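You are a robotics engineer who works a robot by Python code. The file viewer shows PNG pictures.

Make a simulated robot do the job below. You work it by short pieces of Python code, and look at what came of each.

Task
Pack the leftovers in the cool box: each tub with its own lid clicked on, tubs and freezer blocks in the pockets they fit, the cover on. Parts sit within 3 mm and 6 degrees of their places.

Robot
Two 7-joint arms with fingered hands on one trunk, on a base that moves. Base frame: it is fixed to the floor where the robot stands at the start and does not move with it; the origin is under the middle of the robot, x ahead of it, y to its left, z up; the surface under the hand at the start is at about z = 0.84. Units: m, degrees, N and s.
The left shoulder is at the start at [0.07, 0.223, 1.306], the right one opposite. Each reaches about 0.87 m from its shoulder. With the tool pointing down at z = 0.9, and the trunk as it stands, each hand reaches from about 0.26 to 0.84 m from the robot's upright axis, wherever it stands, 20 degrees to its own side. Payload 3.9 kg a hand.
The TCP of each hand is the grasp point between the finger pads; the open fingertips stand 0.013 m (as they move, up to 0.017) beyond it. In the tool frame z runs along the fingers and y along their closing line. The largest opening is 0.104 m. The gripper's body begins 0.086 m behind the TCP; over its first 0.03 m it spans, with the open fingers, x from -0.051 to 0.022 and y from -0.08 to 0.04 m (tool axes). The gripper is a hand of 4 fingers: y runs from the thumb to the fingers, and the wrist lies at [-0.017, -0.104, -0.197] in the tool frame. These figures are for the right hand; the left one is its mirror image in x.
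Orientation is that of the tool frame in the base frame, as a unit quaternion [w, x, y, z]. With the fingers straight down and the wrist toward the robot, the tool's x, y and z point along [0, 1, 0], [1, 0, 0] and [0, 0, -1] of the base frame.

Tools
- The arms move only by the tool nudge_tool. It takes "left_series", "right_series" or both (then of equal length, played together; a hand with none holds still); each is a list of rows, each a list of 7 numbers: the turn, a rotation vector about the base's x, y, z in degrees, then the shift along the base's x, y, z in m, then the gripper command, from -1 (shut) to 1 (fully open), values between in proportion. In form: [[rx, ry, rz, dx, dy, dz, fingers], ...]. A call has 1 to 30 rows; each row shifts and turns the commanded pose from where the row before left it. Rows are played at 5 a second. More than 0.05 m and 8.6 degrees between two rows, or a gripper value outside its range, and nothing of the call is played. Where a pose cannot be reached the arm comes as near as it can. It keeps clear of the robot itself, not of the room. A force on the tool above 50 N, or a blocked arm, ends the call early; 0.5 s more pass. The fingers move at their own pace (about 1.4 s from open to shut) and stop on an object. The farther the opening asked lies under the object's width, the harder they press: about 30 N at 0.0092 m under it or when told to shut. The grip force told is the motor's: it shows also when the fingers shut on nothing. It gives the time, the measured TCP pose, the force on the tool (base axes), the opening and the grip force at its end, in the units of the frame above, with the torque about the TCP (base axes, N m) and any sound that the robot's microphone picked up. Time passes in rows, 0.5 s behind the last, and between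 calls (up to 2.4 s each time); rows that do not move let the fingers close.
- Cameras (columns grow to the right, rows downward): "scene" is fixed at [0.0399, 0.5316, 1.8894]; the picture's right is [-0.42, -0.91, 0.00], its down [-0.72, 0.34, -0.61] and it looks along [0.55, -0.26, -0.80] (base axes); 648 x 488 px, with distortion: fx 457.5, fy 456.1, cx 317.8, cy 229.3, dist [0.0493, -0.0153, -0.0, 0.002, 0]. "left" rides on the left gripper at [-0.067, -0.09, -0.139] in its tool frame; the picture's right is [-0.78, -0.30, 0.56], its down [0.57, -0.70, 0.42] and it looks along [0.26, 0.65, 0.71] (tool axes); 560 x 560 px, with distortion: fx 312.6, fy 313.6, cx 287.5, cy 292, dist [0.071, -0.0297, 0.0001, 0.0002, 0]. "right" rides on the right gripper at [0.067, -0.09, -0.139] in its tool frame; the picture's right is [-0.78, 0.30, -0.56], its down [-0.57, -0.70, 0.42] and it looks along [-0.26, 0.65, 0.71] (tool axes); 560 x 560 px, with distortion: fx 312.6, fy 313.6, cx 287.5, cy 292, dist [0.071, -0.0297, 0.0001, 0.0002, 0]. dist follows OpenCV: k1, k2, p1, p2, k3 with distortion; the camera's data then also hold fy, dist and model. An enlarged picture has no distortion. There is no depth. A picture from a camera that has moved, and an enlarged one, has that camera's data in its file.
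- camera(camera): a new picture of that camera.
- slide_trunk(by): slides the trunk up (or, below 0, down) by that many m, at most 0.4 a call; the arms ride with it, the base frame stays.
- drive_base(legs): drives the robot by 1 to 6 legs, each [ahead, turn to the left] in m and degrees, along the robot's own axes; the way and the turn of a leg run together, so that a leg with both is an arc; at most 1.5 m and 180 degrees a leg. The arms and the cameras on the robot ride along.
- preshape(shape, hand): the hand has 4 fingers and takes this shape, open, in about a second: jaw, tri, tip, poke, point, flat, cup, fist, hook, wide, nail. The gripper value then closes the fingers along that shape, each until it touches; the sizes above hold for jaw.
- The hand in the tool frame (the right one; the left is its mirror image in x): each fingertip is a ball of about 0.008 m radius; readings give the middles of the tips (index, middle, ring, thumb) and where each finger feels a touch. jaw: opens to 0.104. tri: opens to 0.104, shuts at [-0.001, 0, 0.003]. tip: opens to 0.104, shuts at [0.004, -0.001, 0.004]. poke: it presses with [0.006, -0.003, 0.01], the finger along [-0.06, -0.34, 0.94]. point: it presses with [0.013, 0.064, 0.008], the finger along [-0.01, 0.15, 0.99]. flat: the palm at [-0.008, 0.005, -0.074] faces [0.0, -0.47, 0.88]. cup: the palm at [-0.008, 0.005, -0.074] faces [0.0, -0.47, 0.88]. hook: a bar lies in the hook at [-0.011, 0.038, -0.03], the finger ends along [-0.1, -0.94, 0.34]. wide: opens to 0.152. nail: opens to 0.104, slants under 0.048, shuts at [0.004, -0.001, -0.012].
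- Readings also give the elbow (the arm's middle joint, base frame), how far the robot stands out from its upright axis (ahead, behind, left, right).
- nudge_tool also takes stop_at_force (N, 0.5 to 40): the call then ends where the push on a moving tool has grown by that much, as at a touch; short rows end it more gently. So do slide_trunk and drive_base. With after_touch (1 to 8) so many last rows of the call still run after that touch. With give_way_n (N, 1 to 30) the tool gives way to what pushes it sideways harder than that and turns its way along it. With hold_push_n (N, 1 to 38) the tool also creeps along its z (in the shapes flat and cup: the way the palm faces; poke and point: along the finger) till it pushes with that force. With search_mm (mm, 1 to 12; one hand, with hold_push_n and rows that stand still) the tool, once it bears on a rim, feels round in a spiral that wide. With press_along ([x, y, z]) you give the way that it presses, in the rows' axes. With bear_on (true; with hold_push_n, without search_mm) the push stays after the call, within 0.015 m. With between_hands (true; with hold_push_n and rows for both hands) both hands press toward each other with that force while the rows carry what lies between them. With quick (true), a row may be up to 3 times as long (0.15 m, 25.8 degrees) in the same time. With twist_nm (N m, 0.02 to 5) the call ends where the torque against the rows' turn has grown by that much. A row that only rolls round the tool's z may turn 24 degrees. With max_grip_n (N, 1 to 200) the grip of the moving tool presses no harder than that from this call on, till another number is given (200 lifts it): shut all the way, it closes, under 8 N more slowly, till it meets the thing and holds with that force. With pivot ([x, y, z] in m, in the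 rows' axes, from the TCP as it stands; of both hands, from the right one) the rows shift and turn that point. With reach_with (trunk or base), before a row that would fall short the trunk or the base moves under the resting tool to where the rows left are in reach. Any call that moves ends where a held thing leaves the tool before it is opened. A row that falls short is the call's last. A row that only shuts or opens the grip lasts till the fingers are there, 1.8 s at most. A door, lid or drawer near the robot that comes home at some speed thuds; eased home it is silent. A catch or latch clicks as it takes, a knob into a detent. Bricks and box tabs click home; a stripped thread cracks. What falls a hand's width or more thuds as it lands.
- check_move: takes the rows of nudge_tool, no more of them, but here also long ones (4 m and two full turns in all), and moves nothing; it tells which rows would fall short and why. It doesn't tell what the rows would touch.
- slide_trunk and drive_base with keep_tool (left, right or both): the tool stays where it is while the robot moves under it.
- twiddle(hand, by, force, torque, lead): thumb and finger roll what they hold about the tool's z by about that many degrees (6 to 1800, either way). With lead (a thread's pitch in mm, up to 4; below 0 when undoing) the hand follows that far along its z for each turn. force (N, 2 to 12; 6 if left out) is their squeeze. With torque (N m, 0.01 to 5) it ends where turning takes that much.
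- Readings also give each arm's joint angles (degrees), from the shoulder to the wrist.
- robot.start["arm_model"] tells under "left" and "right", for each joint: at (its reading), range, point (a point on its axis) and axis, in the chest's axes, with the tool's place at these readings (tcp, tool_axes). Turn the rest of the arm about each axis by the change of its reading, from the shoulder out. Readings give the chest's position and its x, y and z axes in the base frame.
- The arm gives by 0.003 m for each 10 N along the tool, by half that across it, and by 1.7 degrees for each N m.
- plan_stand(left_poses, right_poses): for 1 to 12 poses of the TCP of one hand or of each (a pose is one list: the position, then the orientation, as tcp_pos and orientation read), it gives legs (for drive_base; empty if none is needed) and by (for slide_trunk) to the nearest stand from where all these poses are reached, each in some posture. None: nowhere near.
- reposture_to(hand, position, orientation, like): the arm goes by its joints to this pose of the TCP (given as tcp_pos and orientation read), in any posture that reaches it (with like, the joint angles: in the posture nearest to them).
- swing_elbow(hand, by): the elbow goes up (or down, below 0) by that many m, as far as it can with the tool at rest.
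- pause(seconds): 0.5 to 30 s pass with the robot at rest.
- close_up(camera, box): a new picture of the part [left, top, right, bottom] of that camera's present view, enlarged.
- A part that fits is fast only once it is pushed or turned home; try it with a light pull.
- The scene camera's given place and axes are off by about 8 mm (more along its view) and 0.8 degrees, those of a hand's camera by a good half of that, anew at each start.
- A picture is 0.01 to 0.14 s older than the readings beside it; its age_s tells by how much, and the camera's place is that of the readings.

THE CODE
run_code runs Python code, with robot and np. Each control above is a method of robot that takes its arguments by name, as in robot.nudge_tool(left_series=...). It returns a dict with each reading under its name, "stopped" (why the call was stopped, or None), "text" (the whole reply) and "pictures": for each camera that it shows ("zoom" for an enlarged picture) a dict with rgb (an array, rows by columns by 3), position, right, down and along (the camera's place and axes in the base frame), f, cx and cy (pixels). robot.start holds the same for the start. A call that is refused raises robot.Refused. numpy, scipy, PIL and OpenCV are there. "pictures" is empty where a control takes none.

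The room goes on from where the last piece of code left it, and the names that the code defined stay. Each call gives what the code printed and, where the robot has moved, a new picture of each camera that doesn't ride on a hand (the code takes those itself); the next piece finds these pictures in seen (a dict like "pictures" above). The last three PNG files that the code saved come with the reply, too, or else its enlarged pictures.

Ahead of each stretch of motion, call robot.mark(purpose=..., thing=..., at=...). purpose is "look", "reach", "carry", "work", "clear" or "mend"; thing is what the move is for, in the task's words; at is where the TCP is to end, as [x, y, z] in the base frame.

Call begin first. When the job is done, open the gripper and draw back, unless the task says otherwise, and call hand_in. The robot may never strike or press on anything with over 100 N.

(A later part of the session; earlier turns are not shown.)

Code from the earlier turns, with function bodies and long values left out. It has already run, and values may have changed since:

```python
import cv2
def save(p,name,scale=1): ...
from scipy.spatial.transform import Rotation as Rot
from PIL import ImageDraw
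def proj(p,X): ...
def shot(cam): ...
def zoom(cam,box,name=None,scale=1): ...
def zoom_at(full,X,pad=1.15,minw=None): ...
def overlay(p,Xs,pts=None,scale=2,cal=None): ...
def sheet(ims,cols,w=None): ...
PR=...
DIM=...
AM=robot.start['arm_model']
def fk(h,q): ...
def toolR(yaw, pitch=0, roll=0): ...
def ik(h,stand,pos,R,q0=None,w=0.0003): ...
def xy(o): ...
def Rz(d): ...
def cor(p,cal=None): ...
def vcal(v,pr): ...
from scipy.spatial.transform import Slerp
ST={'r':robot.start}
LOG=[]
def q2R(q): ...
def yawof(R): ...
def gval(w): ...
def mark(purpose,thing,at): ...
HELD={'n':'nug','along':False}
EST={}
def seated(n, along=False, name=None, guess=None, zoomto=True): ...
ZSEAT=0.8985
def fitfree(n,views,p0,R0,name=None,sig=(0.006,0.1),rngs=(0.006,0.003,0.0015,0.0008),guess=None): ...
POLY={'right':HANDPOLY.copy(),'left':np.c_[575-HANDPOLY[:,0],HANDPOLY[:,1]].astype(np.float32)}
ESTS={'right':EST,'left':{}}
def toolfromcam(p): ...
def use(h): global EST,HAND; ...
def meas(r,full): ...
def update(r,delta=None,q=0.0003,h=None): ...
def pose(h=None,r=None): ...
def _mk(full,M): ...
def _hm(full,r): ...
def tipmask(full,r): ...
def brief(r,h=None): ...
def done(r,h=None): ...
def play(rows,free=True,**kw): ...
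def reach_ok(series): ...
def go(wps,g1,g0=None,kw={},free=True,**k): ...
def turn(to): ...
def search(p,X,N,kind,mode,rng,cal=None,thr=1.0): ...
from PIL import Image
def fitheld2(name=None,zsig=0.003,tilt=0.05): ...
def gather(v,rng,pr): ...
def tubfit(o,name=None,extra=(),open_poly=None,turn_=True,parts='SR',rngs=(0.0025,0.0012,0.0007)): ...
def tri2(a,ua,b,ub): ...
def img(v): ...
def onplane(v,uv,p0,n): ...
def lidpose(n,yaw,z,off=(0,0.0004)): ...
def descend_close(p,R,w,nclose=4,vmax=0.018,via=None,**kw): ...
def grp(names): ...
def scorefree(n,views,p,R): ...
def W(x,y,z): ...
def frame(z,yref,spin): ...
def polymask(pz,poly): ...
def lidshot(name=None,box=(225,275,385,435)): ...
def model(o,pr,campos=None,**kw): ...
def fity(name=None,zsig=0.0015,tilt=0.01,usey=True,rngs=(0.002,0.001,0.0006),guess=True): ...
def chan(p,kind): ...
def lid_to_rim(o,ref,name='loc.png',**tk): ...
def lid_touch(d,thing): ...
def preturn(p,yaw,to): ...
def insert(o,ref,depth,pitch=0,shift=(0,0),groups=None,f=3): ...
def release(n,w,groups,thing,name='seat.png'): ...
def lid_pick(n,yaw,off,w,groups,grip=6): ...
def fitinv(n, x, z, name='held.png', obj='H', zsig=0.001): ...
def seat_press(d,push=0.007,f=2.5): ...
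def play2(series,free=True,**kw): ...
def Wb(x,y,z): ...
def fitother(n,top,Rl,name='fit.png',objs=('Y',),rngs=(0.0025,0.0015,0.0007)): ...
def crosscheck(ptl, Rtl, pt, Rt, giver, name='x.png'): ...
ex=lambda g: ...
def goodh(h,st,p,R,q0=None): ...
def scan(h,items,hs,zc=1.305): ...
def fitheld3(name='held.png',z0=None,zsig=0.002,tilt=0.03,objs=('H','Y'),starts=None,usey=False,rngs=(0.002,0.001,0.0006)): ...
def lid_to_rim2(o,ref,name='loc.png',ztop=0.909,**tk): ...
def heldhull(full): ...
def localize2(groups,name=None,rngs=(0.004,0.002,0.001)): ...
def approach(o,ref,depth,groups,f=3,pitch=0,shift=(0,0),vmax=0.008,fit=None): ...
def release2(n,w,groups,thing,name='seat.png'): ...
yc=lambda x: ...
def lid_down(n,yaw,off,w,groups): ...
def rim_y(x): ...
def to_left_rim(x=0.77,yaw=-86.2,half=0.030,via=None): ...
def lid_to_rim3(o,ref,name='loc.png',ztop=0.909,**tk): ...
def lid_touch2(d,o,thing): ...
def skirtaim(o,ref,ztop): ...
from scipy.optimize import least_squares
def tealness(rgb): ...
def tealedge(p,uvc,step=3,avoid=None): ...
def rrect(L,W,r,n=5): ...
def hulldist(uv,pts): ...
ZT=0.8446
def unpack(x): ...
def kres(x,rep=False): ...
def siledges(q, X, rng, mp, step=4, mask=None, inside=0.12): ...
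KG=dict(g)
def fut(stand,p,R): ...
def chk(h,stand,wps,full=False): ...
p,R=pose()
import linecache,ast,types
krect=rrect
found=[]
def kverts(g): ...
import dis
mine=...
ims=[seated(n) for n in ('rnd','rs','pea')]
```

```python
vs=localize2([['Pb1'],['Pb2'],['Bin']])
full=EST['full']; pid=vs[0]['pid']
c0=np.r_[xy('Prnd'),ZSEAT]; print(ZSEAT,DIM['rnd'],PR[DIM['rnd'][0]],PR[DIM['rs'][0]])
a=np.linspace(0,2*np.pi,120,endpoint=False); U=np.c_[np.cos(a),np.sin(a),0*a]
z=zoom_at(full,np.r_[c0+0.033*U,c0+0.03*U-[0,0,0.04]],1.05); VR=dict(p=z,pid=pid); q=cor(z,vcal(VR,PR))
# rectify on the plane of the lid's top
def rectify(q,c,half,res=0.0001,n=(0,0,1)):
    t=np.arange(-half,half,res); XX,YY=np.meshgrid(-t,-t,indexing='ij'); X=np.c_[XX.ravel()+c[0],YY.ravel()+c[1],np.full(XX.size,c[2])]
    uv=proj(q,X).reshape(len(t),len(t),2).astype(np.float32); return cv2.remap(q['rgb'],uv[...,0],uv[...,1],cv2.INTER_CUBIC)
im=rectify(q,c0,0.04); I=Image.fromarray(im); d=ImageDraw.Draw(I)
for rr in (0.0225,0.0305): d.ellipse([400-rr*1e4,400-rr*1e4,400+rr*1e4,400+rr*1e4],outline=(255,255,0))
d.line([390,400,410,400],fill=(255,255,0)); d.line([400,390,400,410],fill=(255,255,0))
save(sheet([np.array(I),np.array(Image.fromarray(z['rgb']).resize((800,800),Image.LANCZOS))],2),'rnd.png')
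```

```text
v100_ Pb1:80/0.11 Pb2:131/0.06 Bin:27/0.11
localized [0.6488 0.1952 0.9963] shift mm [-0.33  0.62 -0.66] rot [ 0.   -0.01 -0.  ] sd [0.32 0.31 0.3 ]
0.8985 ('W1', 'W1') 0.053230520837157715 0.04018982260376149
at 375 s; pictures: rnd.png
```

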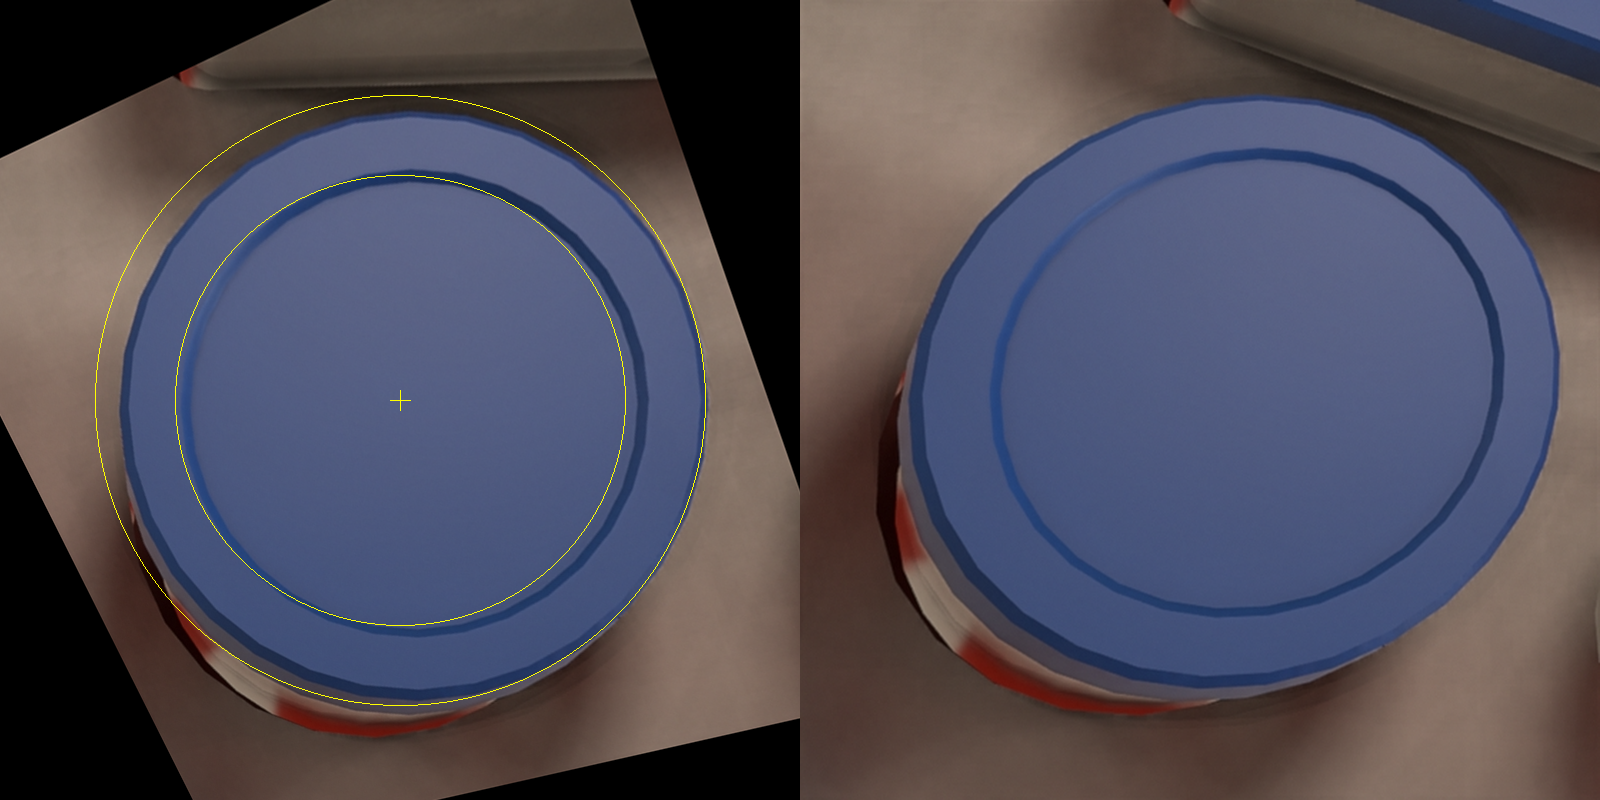

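```python
z=zoom('scene',[0,150,200,300]); VW=dict(p=z); 
L=[]
for yy in (0.90,0.925,0.95):
    L.append(np.c_[np.linspace(0.7,1.08,30),np.full(30,yy),np.full(30,0.8415)])
save(overlay(z,L,None,2),'wall.png')
```

```text
at 375 s; pictures: wall.png
```

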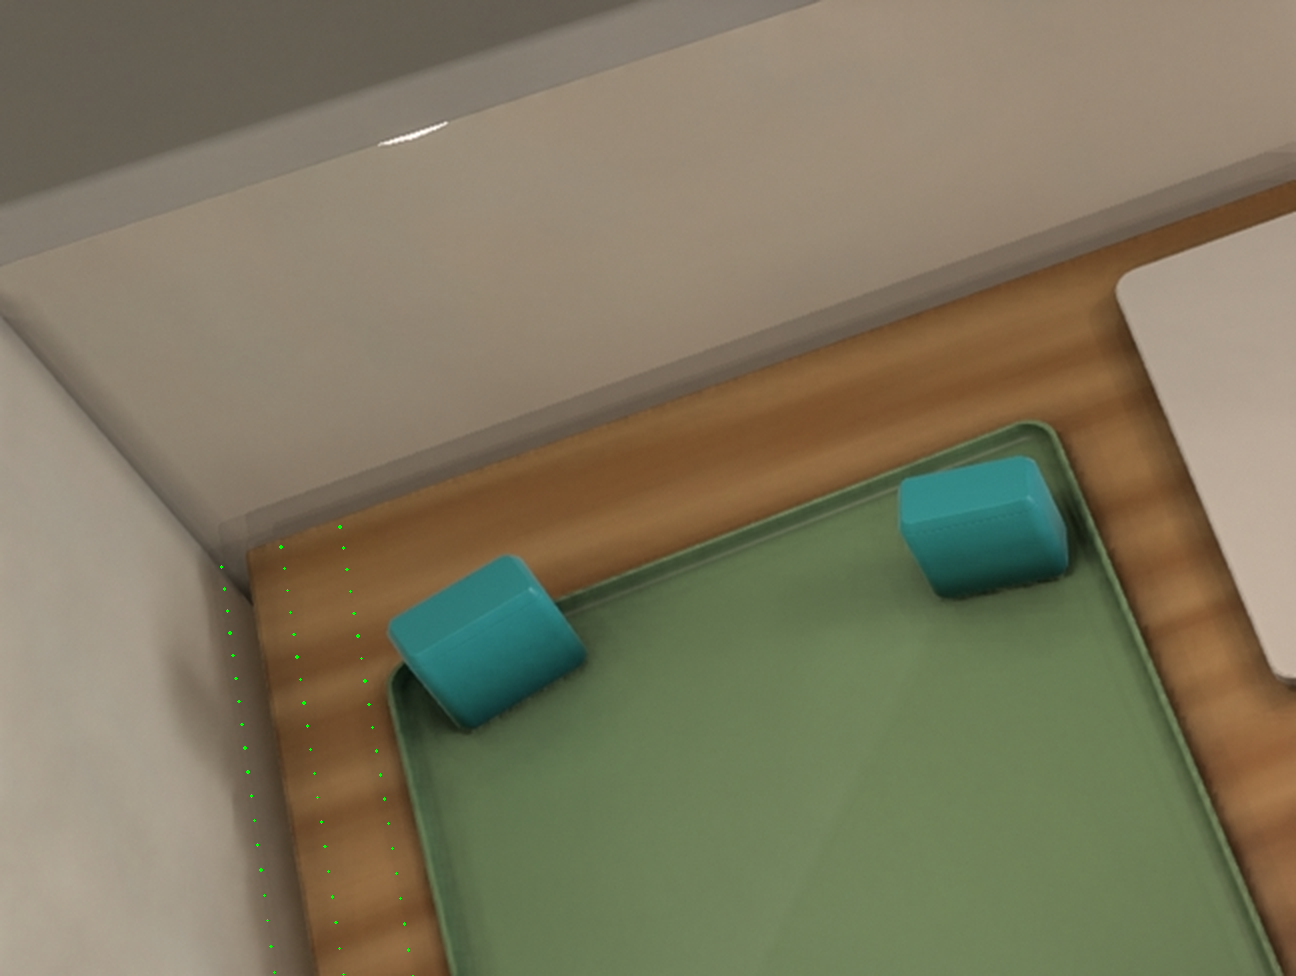

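```python
last=None
for r_ in LOG:
    if 'left_tcp_pos' not in r_: continue
    b=r_['robot x, y, heading']; rel=lambda p:(Rz(-b[2])@(np.array(p)-[b[0],b[1],0])).round(3)
    t=rel(r_['left_tcp_pos'])
    if last is None or np.linalg.norm(t-last)>0.04:
        R_=Rz(-b[2])@q2R(r_['left_orientation'])
        print('%.0f'%r_['time'],'hd',b[2],'tcp',t,'z',R_[:,2].round(2),'yaw %.0f'%yawof(R_),'elbow',rel(r_['left_elbow']),r_['left_joint angles'],r_.get('stands out')); last=t
```

```text
1 hd -0.1 tcp [0.38  0.411 1.113] z [-0.  0. -1.] yaw 0 elbow [0.095 0.316 1.031] [0.3, 15.2, 33.4, 143.8, 33.3, -113.4, -6.4] [0.61, 0.235, 0.465, 0.477]
5 hd -0.1 tcp [0.175 0.337 0.699] z [-0.  0. -1.] yaw 0 elbow [-0.17   0.243  1.126] [-55.8, 11.6, -3.9, 110.1, 30.6, -20.1, -24.4] [0.683, 0.236, 0.4, 0.299]
67 hd -1.0 tcp [0.636 0.224 0.93 ] z [ 0.11 -0.03 -0.99] yaw -80 elbow [0.259 0.367 1.13 ] [34.3, 36.9, -21.0, 75.7, 78.2, -75.2, -67.1] [0.679, 0.235, 0.445, 0.565]
69 hd -1.0 tcp [0.644 0.225 0.88 ] z [ 0.13 -0.04 -0.99] yaw -80 elbow [0.27  0.349 1.123] [35.4, 33.0, -22.1, 65.3, 78.4, -71.1, -75.2] [0.686, 0.235, 0.425, 0.565]
74 hd -1.0 tcp [0.638 0.226 0.922] z [ 0.13 -0.04 -0.99] yaw -80 elbow [0.258 0.364 1.126] [33.8, 36.3, -20.2, 74.4, 78.4, -74.4, -69.1] [0.677, 0.235, 0.443, 0.566]
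79 hd -1.0 tcp [0.496 0.027 1.019] z [ 0.01 -1.    0.01] yaw 0 elbow [0.04  0.279 1.018] [-11.1, 12.5, -11.1, 114.9, 87.7, -41.5, 17.2] [0.57, 0.235, 0.34, 0.413]
89 hd -1.0 tcp [0.177 0.334 0.698] z [ 0. -0. -1.] yaw 0 elbow [-0.167  0.235  1.125] [-56.1, 9.4, -2.4, 110.8, 33.9, -21.6, -29.2] [0.63, 0.238, 0.4, 0.527]
130 hd 40.0 tcp [ 0.579 -0.227  0.91 ] z [ 0.09  0.07 -0.99] yaw -28 elbow [0.301 0.123 1.147] [57.9, -6.4, -72.8, 55.5, 17.2, -57.6, 56.3] [0.657, 0.244, 0.298, 0.58]
133 hd 40.0 tcp [ 0.591 -0.222  0.858] z [ 0.1   0.06 -0.99] yaw -28 elbow [0.307 0.108 1.166] [63.7, -8.1, -90.1, 44.5, 27.1, -45.0, 66.8] [0.666, 0.244, 0.3, 0.58]
136 hd 40.0 tcp [ 0.583 -0.222  0.931] z [ 0.09  0.06 -0.99] yaw -28 elbow [0.348 0.141 1.219] [75.2, 1.7, -93.6, 63.8, 36.0, -52.7, 72.9] [0.654, 0.244, 0.295, 0.58]
143 hd 40.0 tcp [0.17  0.338 0.699] z [ 0. -0. -1.] yaw 0 elbow [0.07  0.5   1.208] [2.4, 76.9, -97.0, 97.3, -66.9, -46.1, 151.6] [0.243, 0.244, 0.561, 0.733]
214 hd 19.1 tcp [0.498 0.04  1.076] z [ 0.   -1.   -0.05] yaw 0 elbow [0.047 0.29  1.021] [-9.9, 13.5, -10.1, 124.3, 74.5, -45.1, 33.4] [0.565, 0.235, 0.345, 0.42]
224 hd 19.1 tcp [0.623 0.066 0.937] z [-0. -0. -1.] yaw -106 elbow [0.333 0.27  1.165] [52.8, 20.8, -34.6, 57.9, 81.2, -85.7, -77.0] [0.717, 0.235, 0.348, 0.473]
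228 hd 19.1 tcp [0.621 0.073 0.897] z [-0. -0. -1.] yaw -106 elbow [0.33  0.26  1.158] [52.4, 18.6, -35.4, 51.0, 80.6, -83.0, -82.6] [0.715, 0.235, 0.337, 0.473]
233 hd 19.1 tcp [ 0.402 -0.068  0.936] z [-0.   -0.01 -1.  ] yaw -17 elbow [0.152 0.274 1.029] [12.5, 15.5, -63.5, 117.1, -10.8, -84.3, 52.3] [0.568, 0.235, 0.34, 0.473]
243 hd 19.1 tcp [0.651 0.    0.909] z [ 0.17 -0.07 -0.98] yaw -93 elbow [0.325 0.268 1.15 ] [50.7, 20.8, -44.3, 63.2, 80.2, -61.0, -66.7] [0.69, 0.235, 0.348, 0.473]
245 hd 19.1 tcp [ 0.661 -0.003  0.864] z [ 0.17 -0.08 -0.98] yaw -94 elbow [0.332 0.227 1.161] [54.1, 13.1, -43.3, 45.0, 83.7, -58.8, -78.8] [0.699, 0.235, 0.306, 0.473]
253 hd 19.1 tcp [ 0.499 -0.002  1.019] z [ 0. -1.  0.] yaw 0 elbow [0.084 0.36  1.051] [-2.5, 30.3, -26.2, 114.1, 99.1, -20.8, 18.0] [0.572, 0.235, 0.433, 0.452]
258 hd 19.1 tcp [0.498 0.044 1.021] z [ 0. -1.  0.] yaw 0 elbow [0.067 0.367 1.053] [-5.9, 31.3, -18.5, 114.1, 105.8, -27.8, 13.4] [0.57, 0.235, 0.441, 0.431]
262 hd 19.1 tcp [0.339 0.26  0.948] z [ 0.01 -0.45 -0.89] yaw -22 elbow [-0.07   0.47   1.228] [-48.3, 63.9, 7.7, 138.5, 83.7, -28.6, -9.5] [0.766, 0.235, 0.548, 0.411]
at 375 s; pictures: none, as the robot has not moved
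```

```python
qL=np.array(ST['r']['left_joint angles']); b=ST['r']['robot x, y, heading']; stand=(b[0],b[1],b[2],1.306)
def fkw(h,q,stand):
    p,R,pts,axs=fk(h,q); C=Rz(stand[2]); c=np.array([stand[0],stand[1],stand[3]]); return C@p+c,C@R,pts@C.T+c
print(fkw('left',qL,stand)[0],fkw('left',qL,stand)[2][3])
def track(h,q,stand,poses):
    out=[]; rg=np.array(AM[h]['range'])
    for p,R,st in poses:
        st=st or stand
        for i in range(20):
            pp,RR,pts=fkw(h,q,st); axs=fk(h,q)[3]@Rz(st[2]).T; e=np.r_[p-pp,0.3*Rot.from_matrix(R@RR.T).as_rotvec()]
            J=np.r_[np.cross(axs,pp-pts).T,0.3*axs.T]; dq=J.T@np.linalg.solve(J@J.T+1e-5*np.eye(6),e); q=np.clip(q+np.degrees(dq),rg[:,0],rg[:,1])
        out.append((q.copy(),pts[3],np.linalg.norm(e)))
    return out
p0,R0=pose('left'); T=np.array([0.80,0.68,0.98]); RT=toolR(0)
sl=Slerp([0,1],Rot.from_matrix([R0,RT]))
o=track('left',qL,stand,[(p0+(T-p0)*t,sl(t).as_matrix(),None) for t in np.linspace(0,1,11)])
for q_,e_,er in o: print(q_.round(0),e_.round(3),round(er,4))
print('joint move')
for q0_ in ([10,15,0,90,30,-80,0],[20,20,-30,90,0,-80,30],[20,10,20,90,30,-80,-20]):
    qT,er,pts=ik('left',stand,T,RT,np.array(q0_,float),w=0.0001); print(qT.round(0),er,pts[3].round(3))
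    for t in np.linspace(0,1,6):
        pp,RR,pts=fkw('left',qL+(qT-qL)*t,stand); print('   ',pp.round(3),pts[3].round(3),pts[5].round(3))
```

```text
[0.3841 0.7114 0.9468] [-0.0735  0.7614  1.2311]
[-48.  64.   8. 138.  83. -28.  -9.] [-0.073  0.762  1.231] 0.0
[-37.  68.  -2. 137.  66. -28.   9.] [-0.04   0.789  1.218] 0.0
[-25.  64. -10. 135.  55. -34.  18.] [-0.007  0.798  1.185] 0.0
[-13.  61. -17. 132.  49. -41.  24.] [0.034 0.804 1.156] 0.0
[ -3.  57. -23. 127.  44. -47.  27.] [0.078 0.808 1.136] 0.0
[  7.  52. -28. 121.  42. -52.  29.] [0.125 0.809 1.124] 0.0
[ 16.  48. -33. 115.  40. -56.  29.] [0.172 0.805 1.118] 0.0
[ 25.  43. -36. 107.  38. -58.  29.] [0.218 0.798 1.119] 0.0
[ 33.  38. -40.  98.  37. -60.  29.] [0.263 0.786 1.125] 0.0
[ 41.  33. -43.  88.  37. -61.  27.] [0.307 0.769 1.137] 0.0
[ 49.  28. -45.  75.  38. -60.  25.] [0.349 0.746 1.155] 0.0
joint move
[ 44.  18. -31.  73.  28. -65.  16.] 1.0284504052873074e-06 [0.349 0.706 1.124]
    [0.384 0.711 0.947] [-0.073  0.761  1.231] [0.25  0.807 1.097]
    [0.445 0.774 0.918] [-0.028  0.762  1.157] [0.303 0.849 1.073]
    [0.525 0.796 0.895] [0.049 0.763 1.1  ] [0.385 0.861 1.056]
    [0.619 0.78  0.891] [0.149 0.757 1.073] [0.49  0.841 1.063]
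    [0.716 0.736 0.918] [0.254 0.74  1.082] [0.602 0.786 1.103]
    [0.8  0.68 0.98] [0.349 0.706 1.124] [0.695 0.697 1.177]
[ 45.  21. -36.  74.  31. -64.  19.] 5.238231637417254e-07 [0.349 0.721 1.134]
    [0.384 0.711 0.947] [-0.073  0.761  1.231] [0.25  0.807 1.097]
    [0.446 0.766 0.916] [-0.027  0.764  1.159] [0.305 0.845 1.071]
    [0.526 0.783 0.894] [0.051 0.768 1.104] [0.388 0.855 1.054]
    [0.62  0.766 0.891] [0.149 0.766 1.079] [0.494 0.834 1.062]
    [0.716 0.727 0.918] [0.254 0.752 1.09 ] [0.604 0.78  1.103]
    [0.8  0.68 0.98] [0.349 0.721 1.134] [0.695 0.697 1.177]
[ 42.  10. -22.  72.  21. -68.  10.] 3.7108504531355194e-06 [0.353 0.676 1.111]
    [0.384 0.711 0.947] [-0.073  0.761  1.231] [0.25  0.807 1.097]
    [0.446 0.788 0.921] [-0.03   0.757  1.153] [0.3   0.855 1.077]
    [0.523 0.821 0.899] [0.048 0.752 1.092] [0.378 0.873 1.06 ]
    [0.618 0.807 0.894] [0.15  0.741 1.062] [0.482 0.855 1.064]
    [0.717 0.755 0.919] [0.258 0.717 1.069] [0.597 0.796 1.103]
    [0.8  0.68 0.98] [0.353 0.676 1.111] [0.695 0.697 1.177]
at 375 s; pictures: none, as the robot has not moved
```

```python
def selfmotion(h,q,stand,dz):
    p,R,pts=fkw(h,q,stand); z0=pts[3][2]; rg=np.array(AM[h]['range']); out=[]
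    for i in range(200):
        pp,RR,pts=fkw(h,q,stand); axs=fk(h,q)[3]@Rz(stand[2]).T; J=np.r_[np.cross(axs,pp-pts).T,0.3*axs.T]; n=np.linalg.svd(J)[2][-1]
        if (fkw(h,q+n,stand)[2][3][2]-pts[3][2])*dz<0: n=-n
        q=track(h,q+n*1.0,stand,[(p,R,None)])[0][0]; e=fkw(h,q,stand)[2][3]
        if abs(e[2]-z0)>=abs(dz) or (np.minimum(q-rg[:,0],rg[:,1]-q)<2).any(): break
    return q,e
for dz in (-0.05,-0.10,-0.13):
    q1,e1=selfmotion('left',qL,stand,dz); print(dz,q1.round(0),e1.round(3))
    o=track('left',q1,stand,[(p0+(T-p0)*t,sl(t).as_matrix(),None) for t in np.linspace(0,1,11)]); print('   max y',max(e[1] for _,e,_ in o).round(3),o[-1][0].round(0),o[-1][1].round(3))
for T2 in ([0.70,0.55,0.99],[0.62,0.60,0.99],[0.55,0.62,1.0]):
    o=track('left',qL,stand,[(p0+(np.array(T2)-p0)*t,sl(t).as_matrix(),None) for t in np.linspace(0,1,11)]); print(T2,'max y',max(e[1] for _,e,_ in o).round(3),o[-1][0].round(0),o[-1][1].round(3))
z=zoom('scene',[0,330,220,488]); save(sheet([z['rgb'],shot('left')['rgb']],2),'door.png')
```

```text
-0.05 [-46.  51.   9. 139.  79. -41. -12.] [-0.081  0.719  1.181]
   max y 0.784 [ 47.  24. -40.  75.  35. -62.  22.] [0.348 0.734 1.143]
-0.1 [-42.  36.  11. 139.  74. -54. -16.] [-0.072  0.667  1.129]
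   max y 0.747 [ 44.  19. -34.  74.  30. -64.  18.] [0.349 0.714 1.129]
-0.13 [-40.  26.  13. 139.  71. -63. -18.] [-0.056  0.631  1.099]
   max y 0.719 [ 43.  15. -28.  73.  26. -66.  14.] [0.35  0.697 1.119]
[0.7, 0.55, 0.99] max y 0.781 [ 34.  24. -48. 105.  19. -77.  41.] [0.298 0.727 1.096]
[0.62, 0.6, 0.99] max y 0.784 [ 21.  37. -43. 122.  20. -77.  39.] [0.216 0.768 1.089]
[0.55, 0.62, 1.0] max y 0.79 [ 10.  46. -38. 136.  20. -77.  39.] [0.146 0.788 1.099]
at 375 s; pictures: door.png
```

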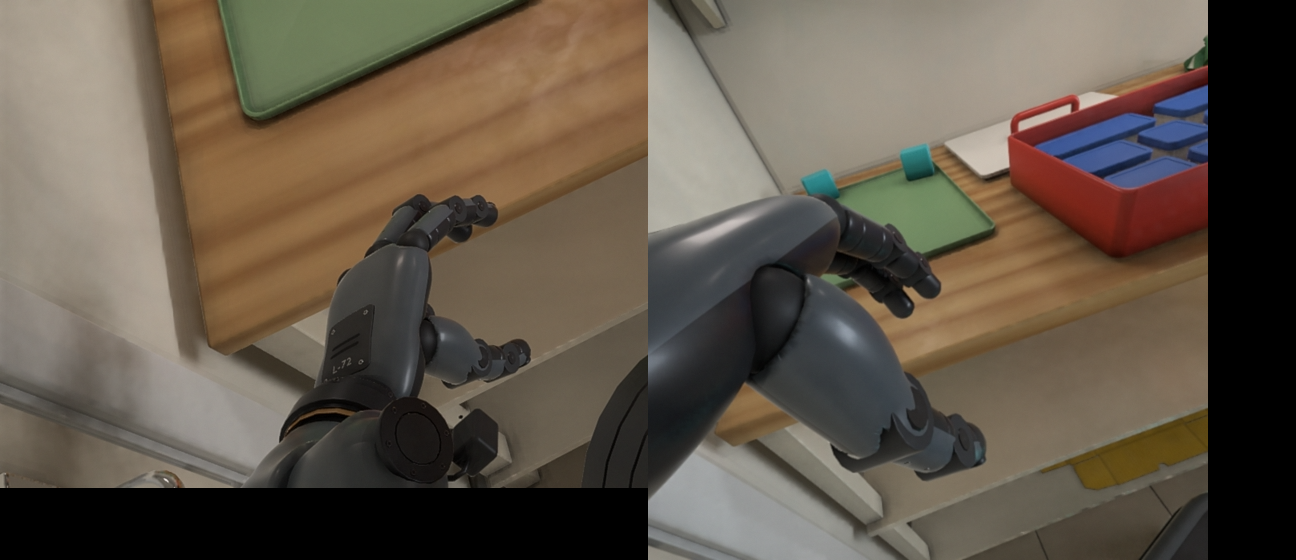

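```python
use('left'); print(HELD)
T=np.array([0.80,0.67,0.975]); mark('reach','freezer block',np.r_[xy('K1'),0.888])
r=done(robot.swing_elbow(hand='left',by=-0.12)); update(r)
print(r['stands out'])
if r['left_elbow'][1]<0.70:
    r=go([(T,toolR(-4))],gval(0.056),g0=gval(0.072)); print(r['stands out'])
    save(EST['full'],'l.png',2)
```

```text
{'n': None, 'along': False, 'tub': False, 'z': -0.0015, 'pose': (array([0.5716, 0.4191, 0.9015]), array([[-0.0299,  0.9995,  0.0027],
       [ 0.9984,  0.0298,  0.0471],
       [ 0.047 ,  0.0041, -0.9989]]))}
t 376.4 stop=None left [0.3853 0.712  0.9467] F [-0.9, 0.0, -0.3] T [0.02, 0.01, 0.04] open 0.0722 grip 0.1 
  q [-41.2, 31.4, 11.7, 138.7, 72.8, -57.8, -17.1] elbow [-0.0651, 0.6498, 1.116] base [0.164, 0.35, 21.2] chest z 1.3069
[0.448, 0.235, 0.449, 0.49]
t 379.4 stop=None left [0.7998 0.67   0.9761] F [-0.1, 0.3, -0.8] T [-0.03, -0.02, -0.03] open 0.0558 grip 0.1 
  q [43.4, 17.1, -31.2, 73.7, 30.3, -64.9, 11.8] elbow [0.347, 0.7042, 1.1213] base [0.164, 0.35, 21.2] chest z 1.3054
   reading minus reckoning mm [0.4 0.4 1.5]
   est [0.8003 0.6703 0.9763] yaw -4.15 [-0.0011 -0.0027 -1.    ] tips [[-0.0104, 0.0352, 0.0037], [0.0113, 0.0361, 0.0044], [0.0305, -0.007, -0.0542], [0.0002, -0.0366, 0.0024]]
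[0.778, 0.235, 0.341, 0.489]
at 379 s; pictures: scene, l.png
```

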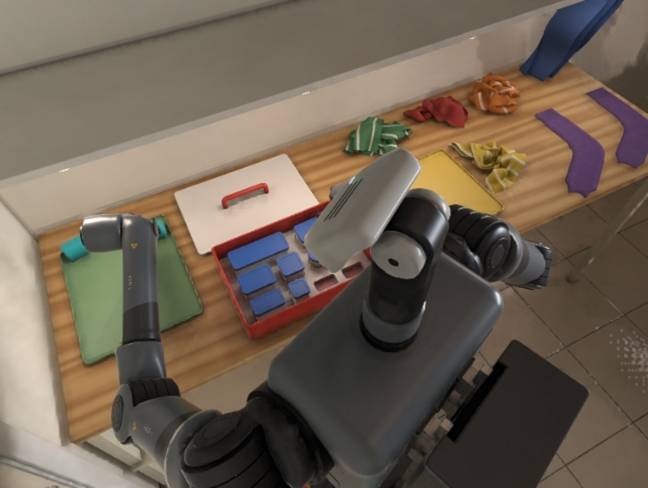

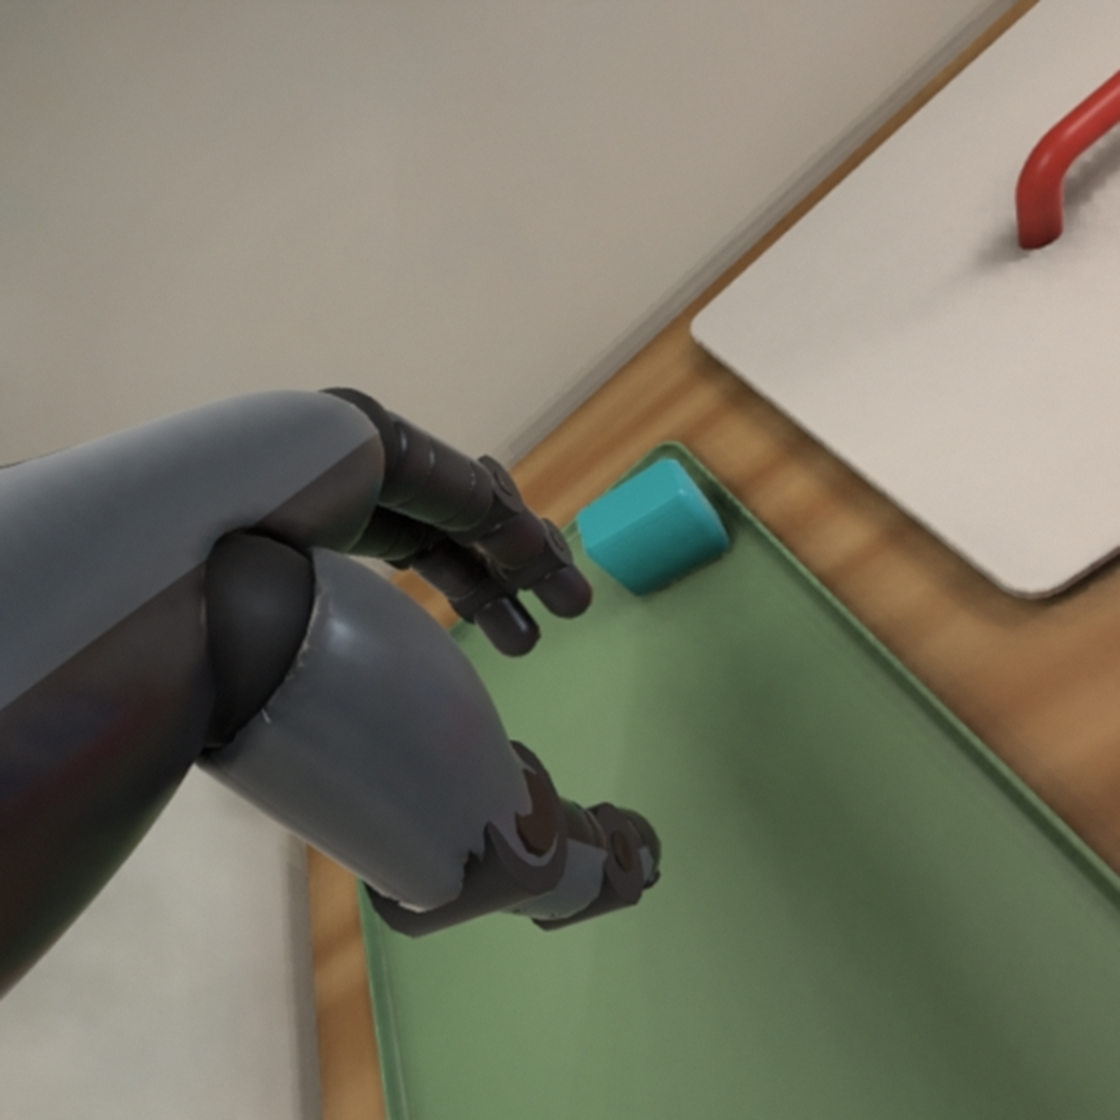

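```python
qL=np.array(ST['r']['left_joint angles']); p0,R0=pose()
o=track('left',qL,stand,[(p0,R0,(b[0],b[1],hh,1.305)) for hh in np.linspace(21,-27,9)])
print([tuple(e.round(2)) for _,e,_ in o][-1], max(e[1] for _,e,_ in o))
if max(e[1] for _,e,_ in o)<0.79:
    r=done(robot.drive_base(legs=[[0,-48.0]],keep_tool='left'))
    for hh in ESTS: update(r,h=hh); print('   est',hh,ESTS[hh]['p'],'yaw %.2f'%yawof(ESTS[hh]['R']))
    print(r['stands out'])
```

```text
(np.float64(0.35), np.float64(0.73), np.float64(1.11)) 0.742196727183227
t 386.6 stop=None left [0.7908 0.6873 0.9758] F [0.1, -0.1, -0.7] T [0.03, 0.02, -0.02] open 0.0559 grip 0.1 
  q [-19.7, 40.5, 24.2, 112.4, 37.3, -67.5, 15.2] elbow [0.3437, 0.7269, 1.1001] base [0.1692, 0.3531, -24.9] chest z 1.306
   est right [ 0.3848 -0.1067  0.9965] yaw -58.34
   est left [0.7913 0.6874 0.976 ] yaw -2.75
[0.487, 0.244, 0.626, 0.487]
at 387 s; pictures: scene
```

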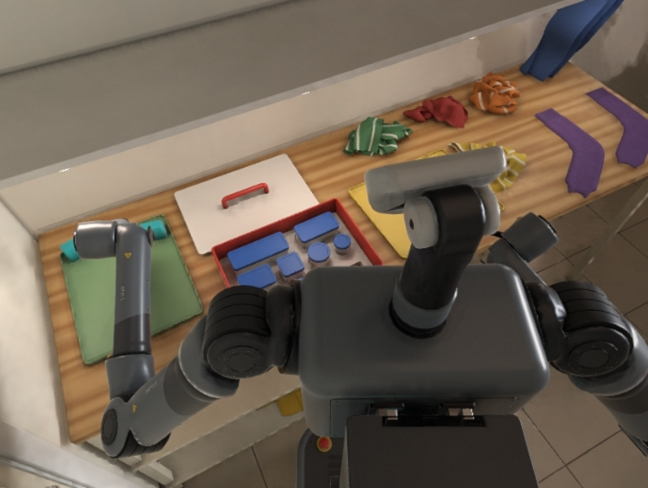

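```python
KVERT=kverts(KG)
def kview(X,pad=1.35):
    full=EST['full']; z=zoom_at(full,X,pad); mk=_hm(full,ST['r']); return z,(lambda m:~mk(z,m))
def fitK(p0,R0,sig,name=None,rngs=(0.004,0.002,0.001,0.0007)):
    # pose of a block (middle of its bottom) as the hand camera sees it; sig: priors of shift (m) and turn (deg) in the block's axes
    z,mk=kview(KVERT@R0.T+p0); q=cor(z); mp=np.linalg.norm(p0+R0@[0,0,0.03]-q['position'])/q['f']; x=np.zeros(6); sig=np.array(sig,float)*[1,1,1,np.pi/180,np.pi/180,np.pi/180]; piv=np.array([0,0,0.04])
    def ps(x): Rr=R0@Rot.from_rotvec(x[3:]).as_matrix(); return p0+R0@(x[:3]+piv)-Rr@piv,Rr
    def XX(x): p,Rr=ps(x); return KVERT@Rr.T+p
    for rng in rngs:
        e=siledges(q,XX(x),rng,mp,mask=mk); c=max(0.0002,rng/4)
        def res(x):
            d=hulldist(proj(q,XX(x)),e)*mp/c; return np.r_[np.sign(d)*np.sqrt(2*np.log1p(d*d/2))*0.4,x/sig]
        s=least_squares(res,x,x_scale=[.001]*3+[.02]*3); x=s.x
    sd=np.sqrt(np.diag(np.linalg.inv(s.jac.T@s.jac))); d=hulldist(proj(q,XX(x)),e)*mp
    print('block fit n=%d med %.2f mm; change (long,wide,up) mm'%(len(e),np.median(abs(d))*1000),(x[:3]*1000).round(1),'deg',np.degrees(x[3:]).round(1),'sd',(sd[:3]*1000).round(1),np.degrees(sd[3:]).round(1))
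    im=overlay(z,[XX(x)],e,1)
    if name: save(im,name,2)
    return ps(x)+(im,)
def camoff(): return toolfromcam(EST['full'])[0]-EST['p']
p1,R1,im=fitK(np.r_[xy('K1'),ZT]+camoff(),Rz(PR['K1.a']),[.01,.01,.001,.05,.05,3],'k.png'); print(p1-camoff(),np.degrees(np.arctan2(R1[1,0],R1[0,0])),camoff())
```

```text
block fit n=297 med 0.08 mm; change (long,wide,up) mm [ 0.2  0.4 -1.4] deg [-0.  0. -0.] sd [0.1 0.2 0.2] [0.  0.  0.2]
[0.9239 0.6385 0.8432] 78.67847354462721 [0.0005 0.0001 0.0002]
at 387 s; pictures: k.png
```

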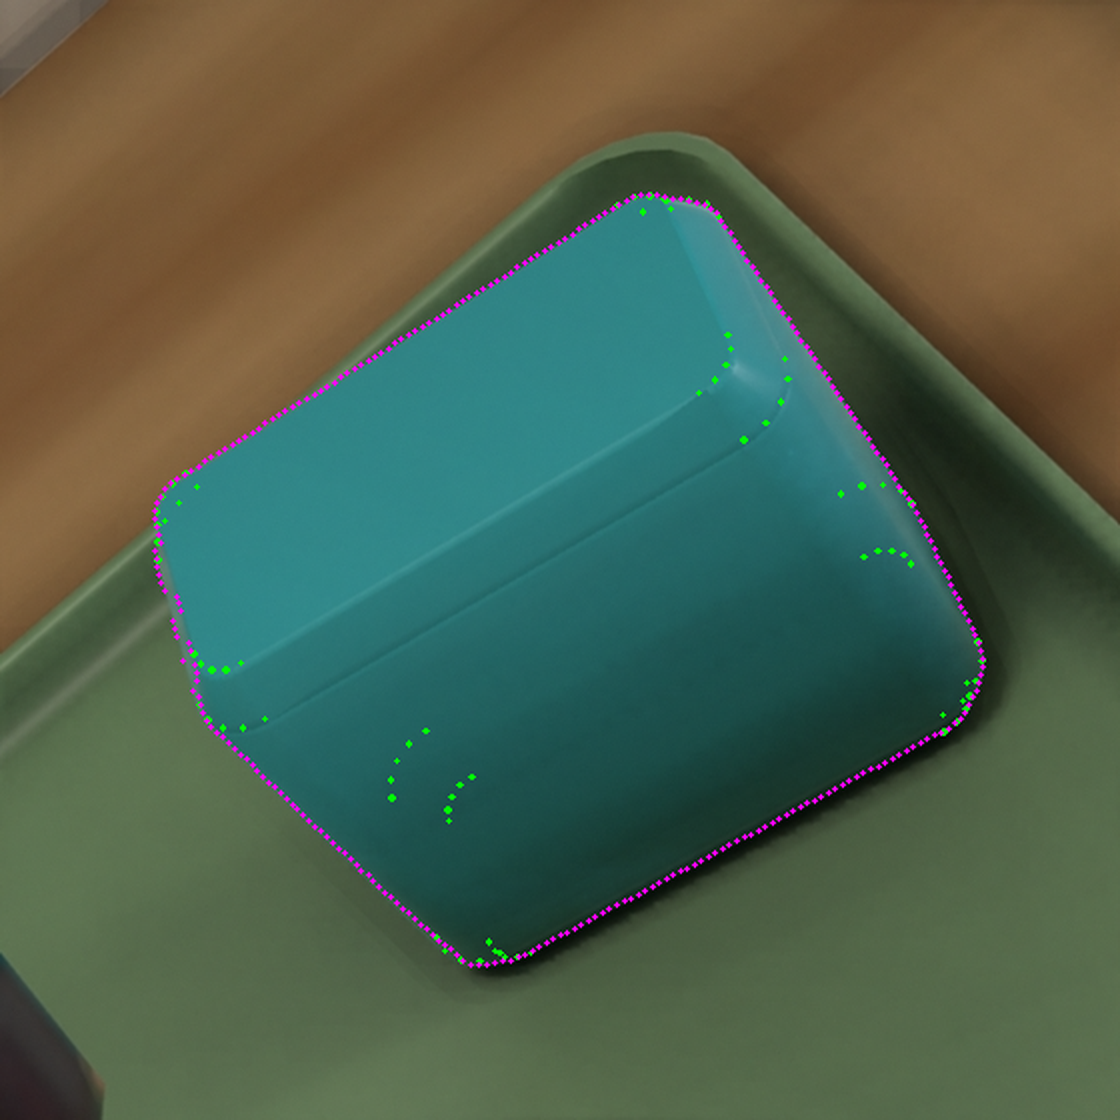

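```python
ZK=0.8875; yk=PR['K1.a']-90; Rk=toolR(yk); pk=np.r_[xy('K1'),ZK]+Rk@[0,0.0005,0]
r=go([(pk+[0,0,0.055],Rk),(pk,Rk)],gval(0.050),g0=gval(0.056),blend=0.03)
p1,R1,im=fitK(np.r_[xy('K1'),ZT]+camoff(),Rz(PR['K1.a']),[.01,.01,.002,.05,.05,3]); pc,Rc=toolfromcam(EST['full'])
print('block bottom in tool',Rc.T@(p1-pc),'map',p1-camoff(),np.degrees(np.arctan2(R1[1,0],R1[0,0])))
save(sheet([EST['full']['rgb'],im],2),'k.png')
```

```text
t 388.7 stop=None left [0.9229 0.6384 0.8849] F [-0.6, 0.1, -0.1] T [0.0, 0.0, -0.04] open 0.0506 grip 0.1 
  q [9.0, 43.1, 5.3, 73.3, 40.8, -52.5, 1.5] elbow [0.4736, 0.6709, 1.1055] base [0.1692, 0.3531, -24.8] chest z 1.306
   reading minus reckoning mm [-1.   0.6 -1.8]
   est [0.9241 0.6386 0.8861] yaw -11.28 [ 0.0029 -0.0033 -1.    ] tips [[-0.0101, 0.0334, 0.0042], [0.0111, 0.032, 0.0035], [0.0305, -0.007, -0.0542], [-0.0006, -0.0339, 0.0029]]
block fit n=129 med 0.02 mm; change (long,wide,up) mm [-0.5  1.1  0.4] deg [ 0. -0.  0.] sd [0.1 0.3 0.4] [0.  0.  0.4]
block bottom in tool [-0.0006 -0.0009  0.0411] map [0.9232 0.638  0.845 ] 78.73116212818655
at 389 s; pictures: scene, k.png
```

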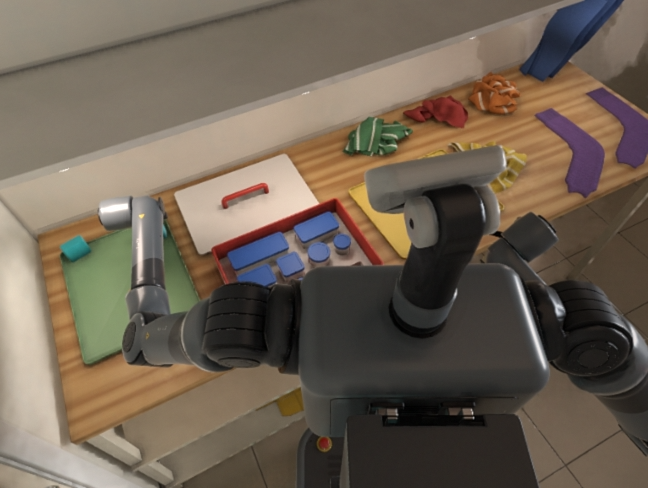

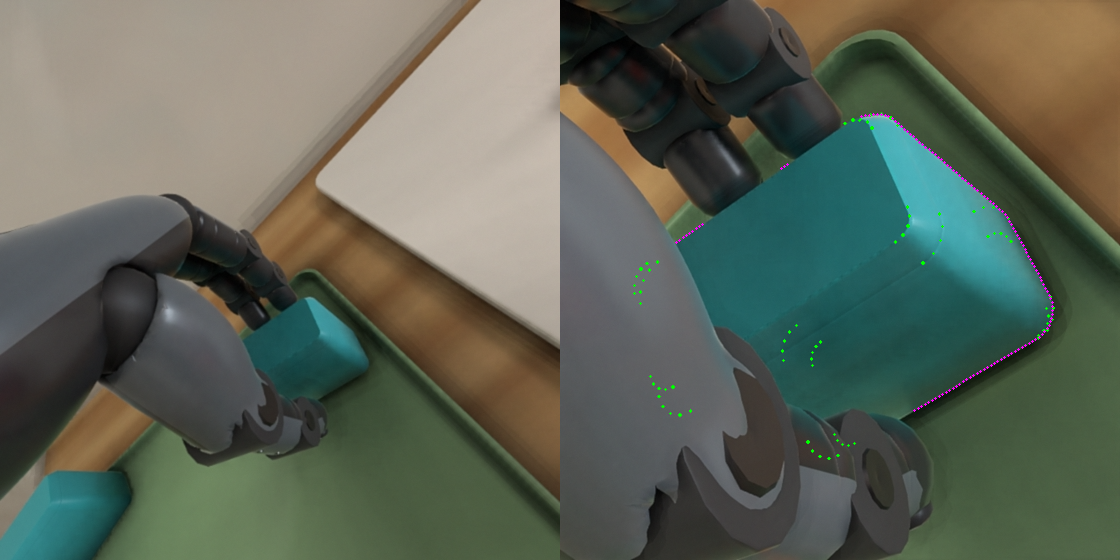

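```python
r=play([[0,0,0,0,0,0,gval(0.016)]],max_grip_n=16)
print({k:r[k] for k in r if k.startswith('left') and ('touch' in k or 'feel' in k)})
def heldK(name=None,sig=(.004,.004,.003,4,4,4)):
    pc,Rc=toolfromcam(EST['full']); p1,R1,im=fitK(pc+Rc@KH['p'],Rc@KH['R'],sig,name,rngs=(0.003,0.0015,0.0008)); KH['p'],KH['R']=Rc.T@(p1-pc),Rc.T@R1
    print('  bottom in tool mm',(KH['p']*1000).round(1),'| map',(p1-camoff()).round(4),'a %.1f'%np.degrees(np.arctan2(R1[1,0],R1[0,0])),'up',R1[:,2].round(3)); return im
KH={'p':Rc.T@(p1-pc),'R':Rc.T@R1}
im=heldK(); save(sheet([EST['full']['rgb'],im],2),'k.png')
```

```text
t 390.7 stop=None left [0.9255 0.6385 0.8865] F [0.6, -0.4, -0.2] T [-0.01, 0.01, -0.01] open 0.0247 grip 16.5 
  q [9.3, 43.0, 5.2, 73.0, 40.7, -52.5, 1.5] elbow [0.475, 0.6674, 1.1055] base [0.1692, 0.3531, -24.8] chest z 1.306
   left_mean force : [0.0, -0.15, 0.21]
   left_touch : [[-0.0089, 0.0144, 0.0042], [0.011, 0.0131, 0.0036], None, [-0.0004, -0.016, 0.0032]]
   reading minus reckoning mm [1.7 0.4 0.3]
   est [0.9249 0.6388 0.8863] yaw -11.23 [ 0.0024 -0.0034 -1.    ] tips [[-0.0096, 0.0192, 0.0041], [0.0106, 0.0178, 0.004], [0.0303, -0.0055, -0.0639], [0.0007, -0.0224, 0.0031]]
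{'left_touch': [[-0.0089, 0.0144, 0.0042], [0.011, 0.0131, 0.0036], None, [-0.0004, -0.016, 0.0032]]}
block fit n=118 med 0.02 mm; change (long,wide,up) mm [0.1 1.  0.1] deg [0.9 0.3 1.8] sd [0.5 1.4 1.9] [1.4 0.5 0.5]
  bottom in tool mm [-0.8 -2.5 41. ] | map [0.9224 0.6384 0.8453] a 80.6 up [0.018 0.002 1.   ]
at 391 s; pictures: scene, k.png
```

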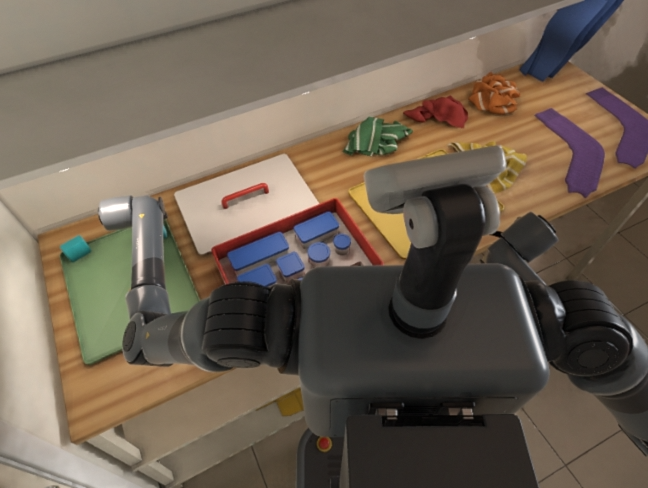

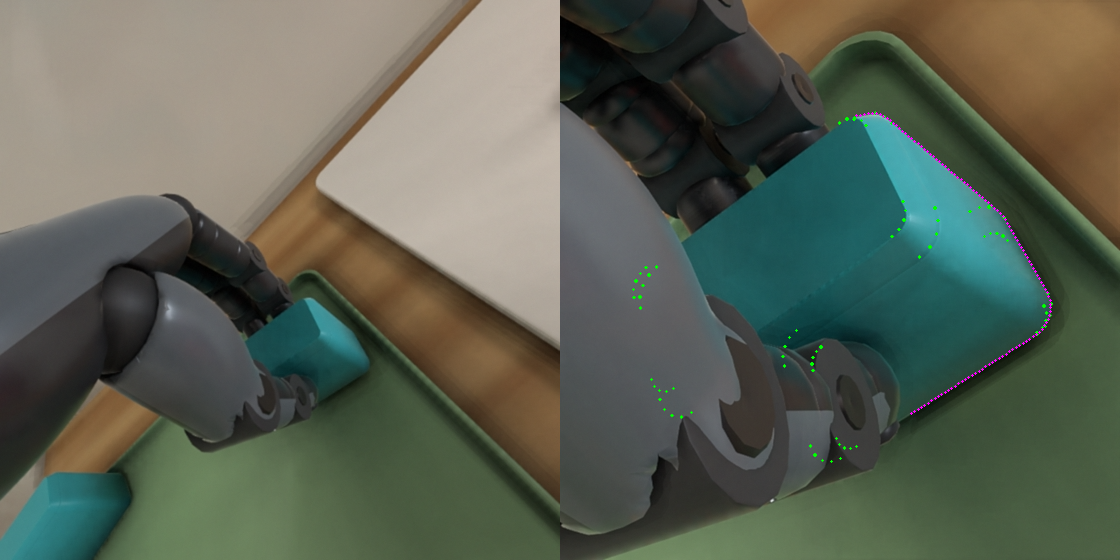

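```python
def _thumbmask(full,r):
    h=full['cam']; sx=np.array([1 if h=='right' else -1,1,1]); p,R=toolfromcam(full); q=cor(full); M=np.zeros((560,560),np.uint8); cv2.fillPoly(M,[POLY[h].astype(np.int32)],1)
    t=np.array(r[h+'_fingertips'][3]); base=sx*(0,-0.05,-0.05)
    for s in np.linspace(0,1,12):
        X=p+R@(t+(base-t)*s); u=proj(q,X)[0]; d=(X-q['position'])@q['along']
        cv2.circle(M,(int(round(u[0])),int(round(u[1]))),int((0.0095+0.003*min(1,3*s))*312/d)+1,1,-1)
    return _mk(full,M)
def kview(X,pad=1.35):
    full=EST['full']; z=zoom_at(full,X,pad); mk=_thumbmask(full,ST['r']); return z,(lambda m:~mk(z,m))
im=heldK(sig=(.004,.004,.002,2,2,4))
def kaim(pk,zb):
    # tool pose that puts the held block upright with its bottom at height zb over the pocket
    Rt=Rz(PR['pyaw'])@KH['R'].T; return np.r_[xy(pk),zb]-Rt@KH['p'],Rt
pt,Rt=kaim('Pb1',PR['zp']+0.02); print(pt,yawof(Rt),Rt[:,2])
mark('carry','freezer block',kaim('Pb1',0.8451)[0]); p,R=pose(); GK1=gval(0.016)
r=go([(p+[-0.008,-0.008,0.088],R),(np.r_[pt[:2],0.976],Rt),(pt,Rt)],GK1,blend=0.045)
im=heldK(sig=(.004,.004,.002,2,2,4)); save(sheet([EST['full']['rgb'],im],2),'k.png')
```

```text
block fit n=171 med 0.02 mm; change (long,wide,up) mm [-0.   0.1  0. ] deg [-0.1 -0.1  0. ] sd [0.4 1.1 1.3] [1.  0.3 0.4]
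  bottom in tool mm [-0.8 -2.5 40.9] | map [0.9224 0.6384 0.8454] a 80.6 up [0.015 0.002 1.   ]
[0.5735 0.2795 0.9215] -0.24112823154202767 [ 0.0178  0.0017 -0.9998]
t 394.8 stop=None left [0.5744 0.2793 0.9231] F [0.5, -0.6, -0.5] T [-0.03, 0.0, -0.01] open 0.0242 grip 16.0 
  q [-8.7, 18.3, -48.5, 123.9, -30.6, -92.2, 68.8] elbow [0.3288, 0.5985, 1.0256] base [0.1692, 0.3531, -24.8] chest z 1.3061
   left_touch : [[-0.0091, 0.0136, 0.004], [0.0106, 0.013, 0.0041], None, [-0.0003, -0.0164, 0.0033]]
   reading minus reckoning mm [ 1.1 -0.   1.2]
   est [0.5745 0.2795 0.9226] yaw -0.25 [ 0.0179  0.0083 -0.9998] tips [[-0.0096, 0.0192, 0.0041], [0.0106, 0.0178, 0.004], [0.0303, -0.0055, -0.0639], [0.0007, -0.0224, 0.0031]]
block fit n=121 med 0.04 mm; change (long,wide,up) mm [-0.2  0.3  0.1] deg [-0.1 -0.2  0.2] sd [0.4 1.4 1.6] [1.1 0.3 0.5]
  bottom in tool mm [-0.8 -2.7 40.8] | map [0.5726 0.279  0.8818] a 91.8 up [-0.002 -0.011  1.   ]
at 395 s; pictures: scene, k.png
```

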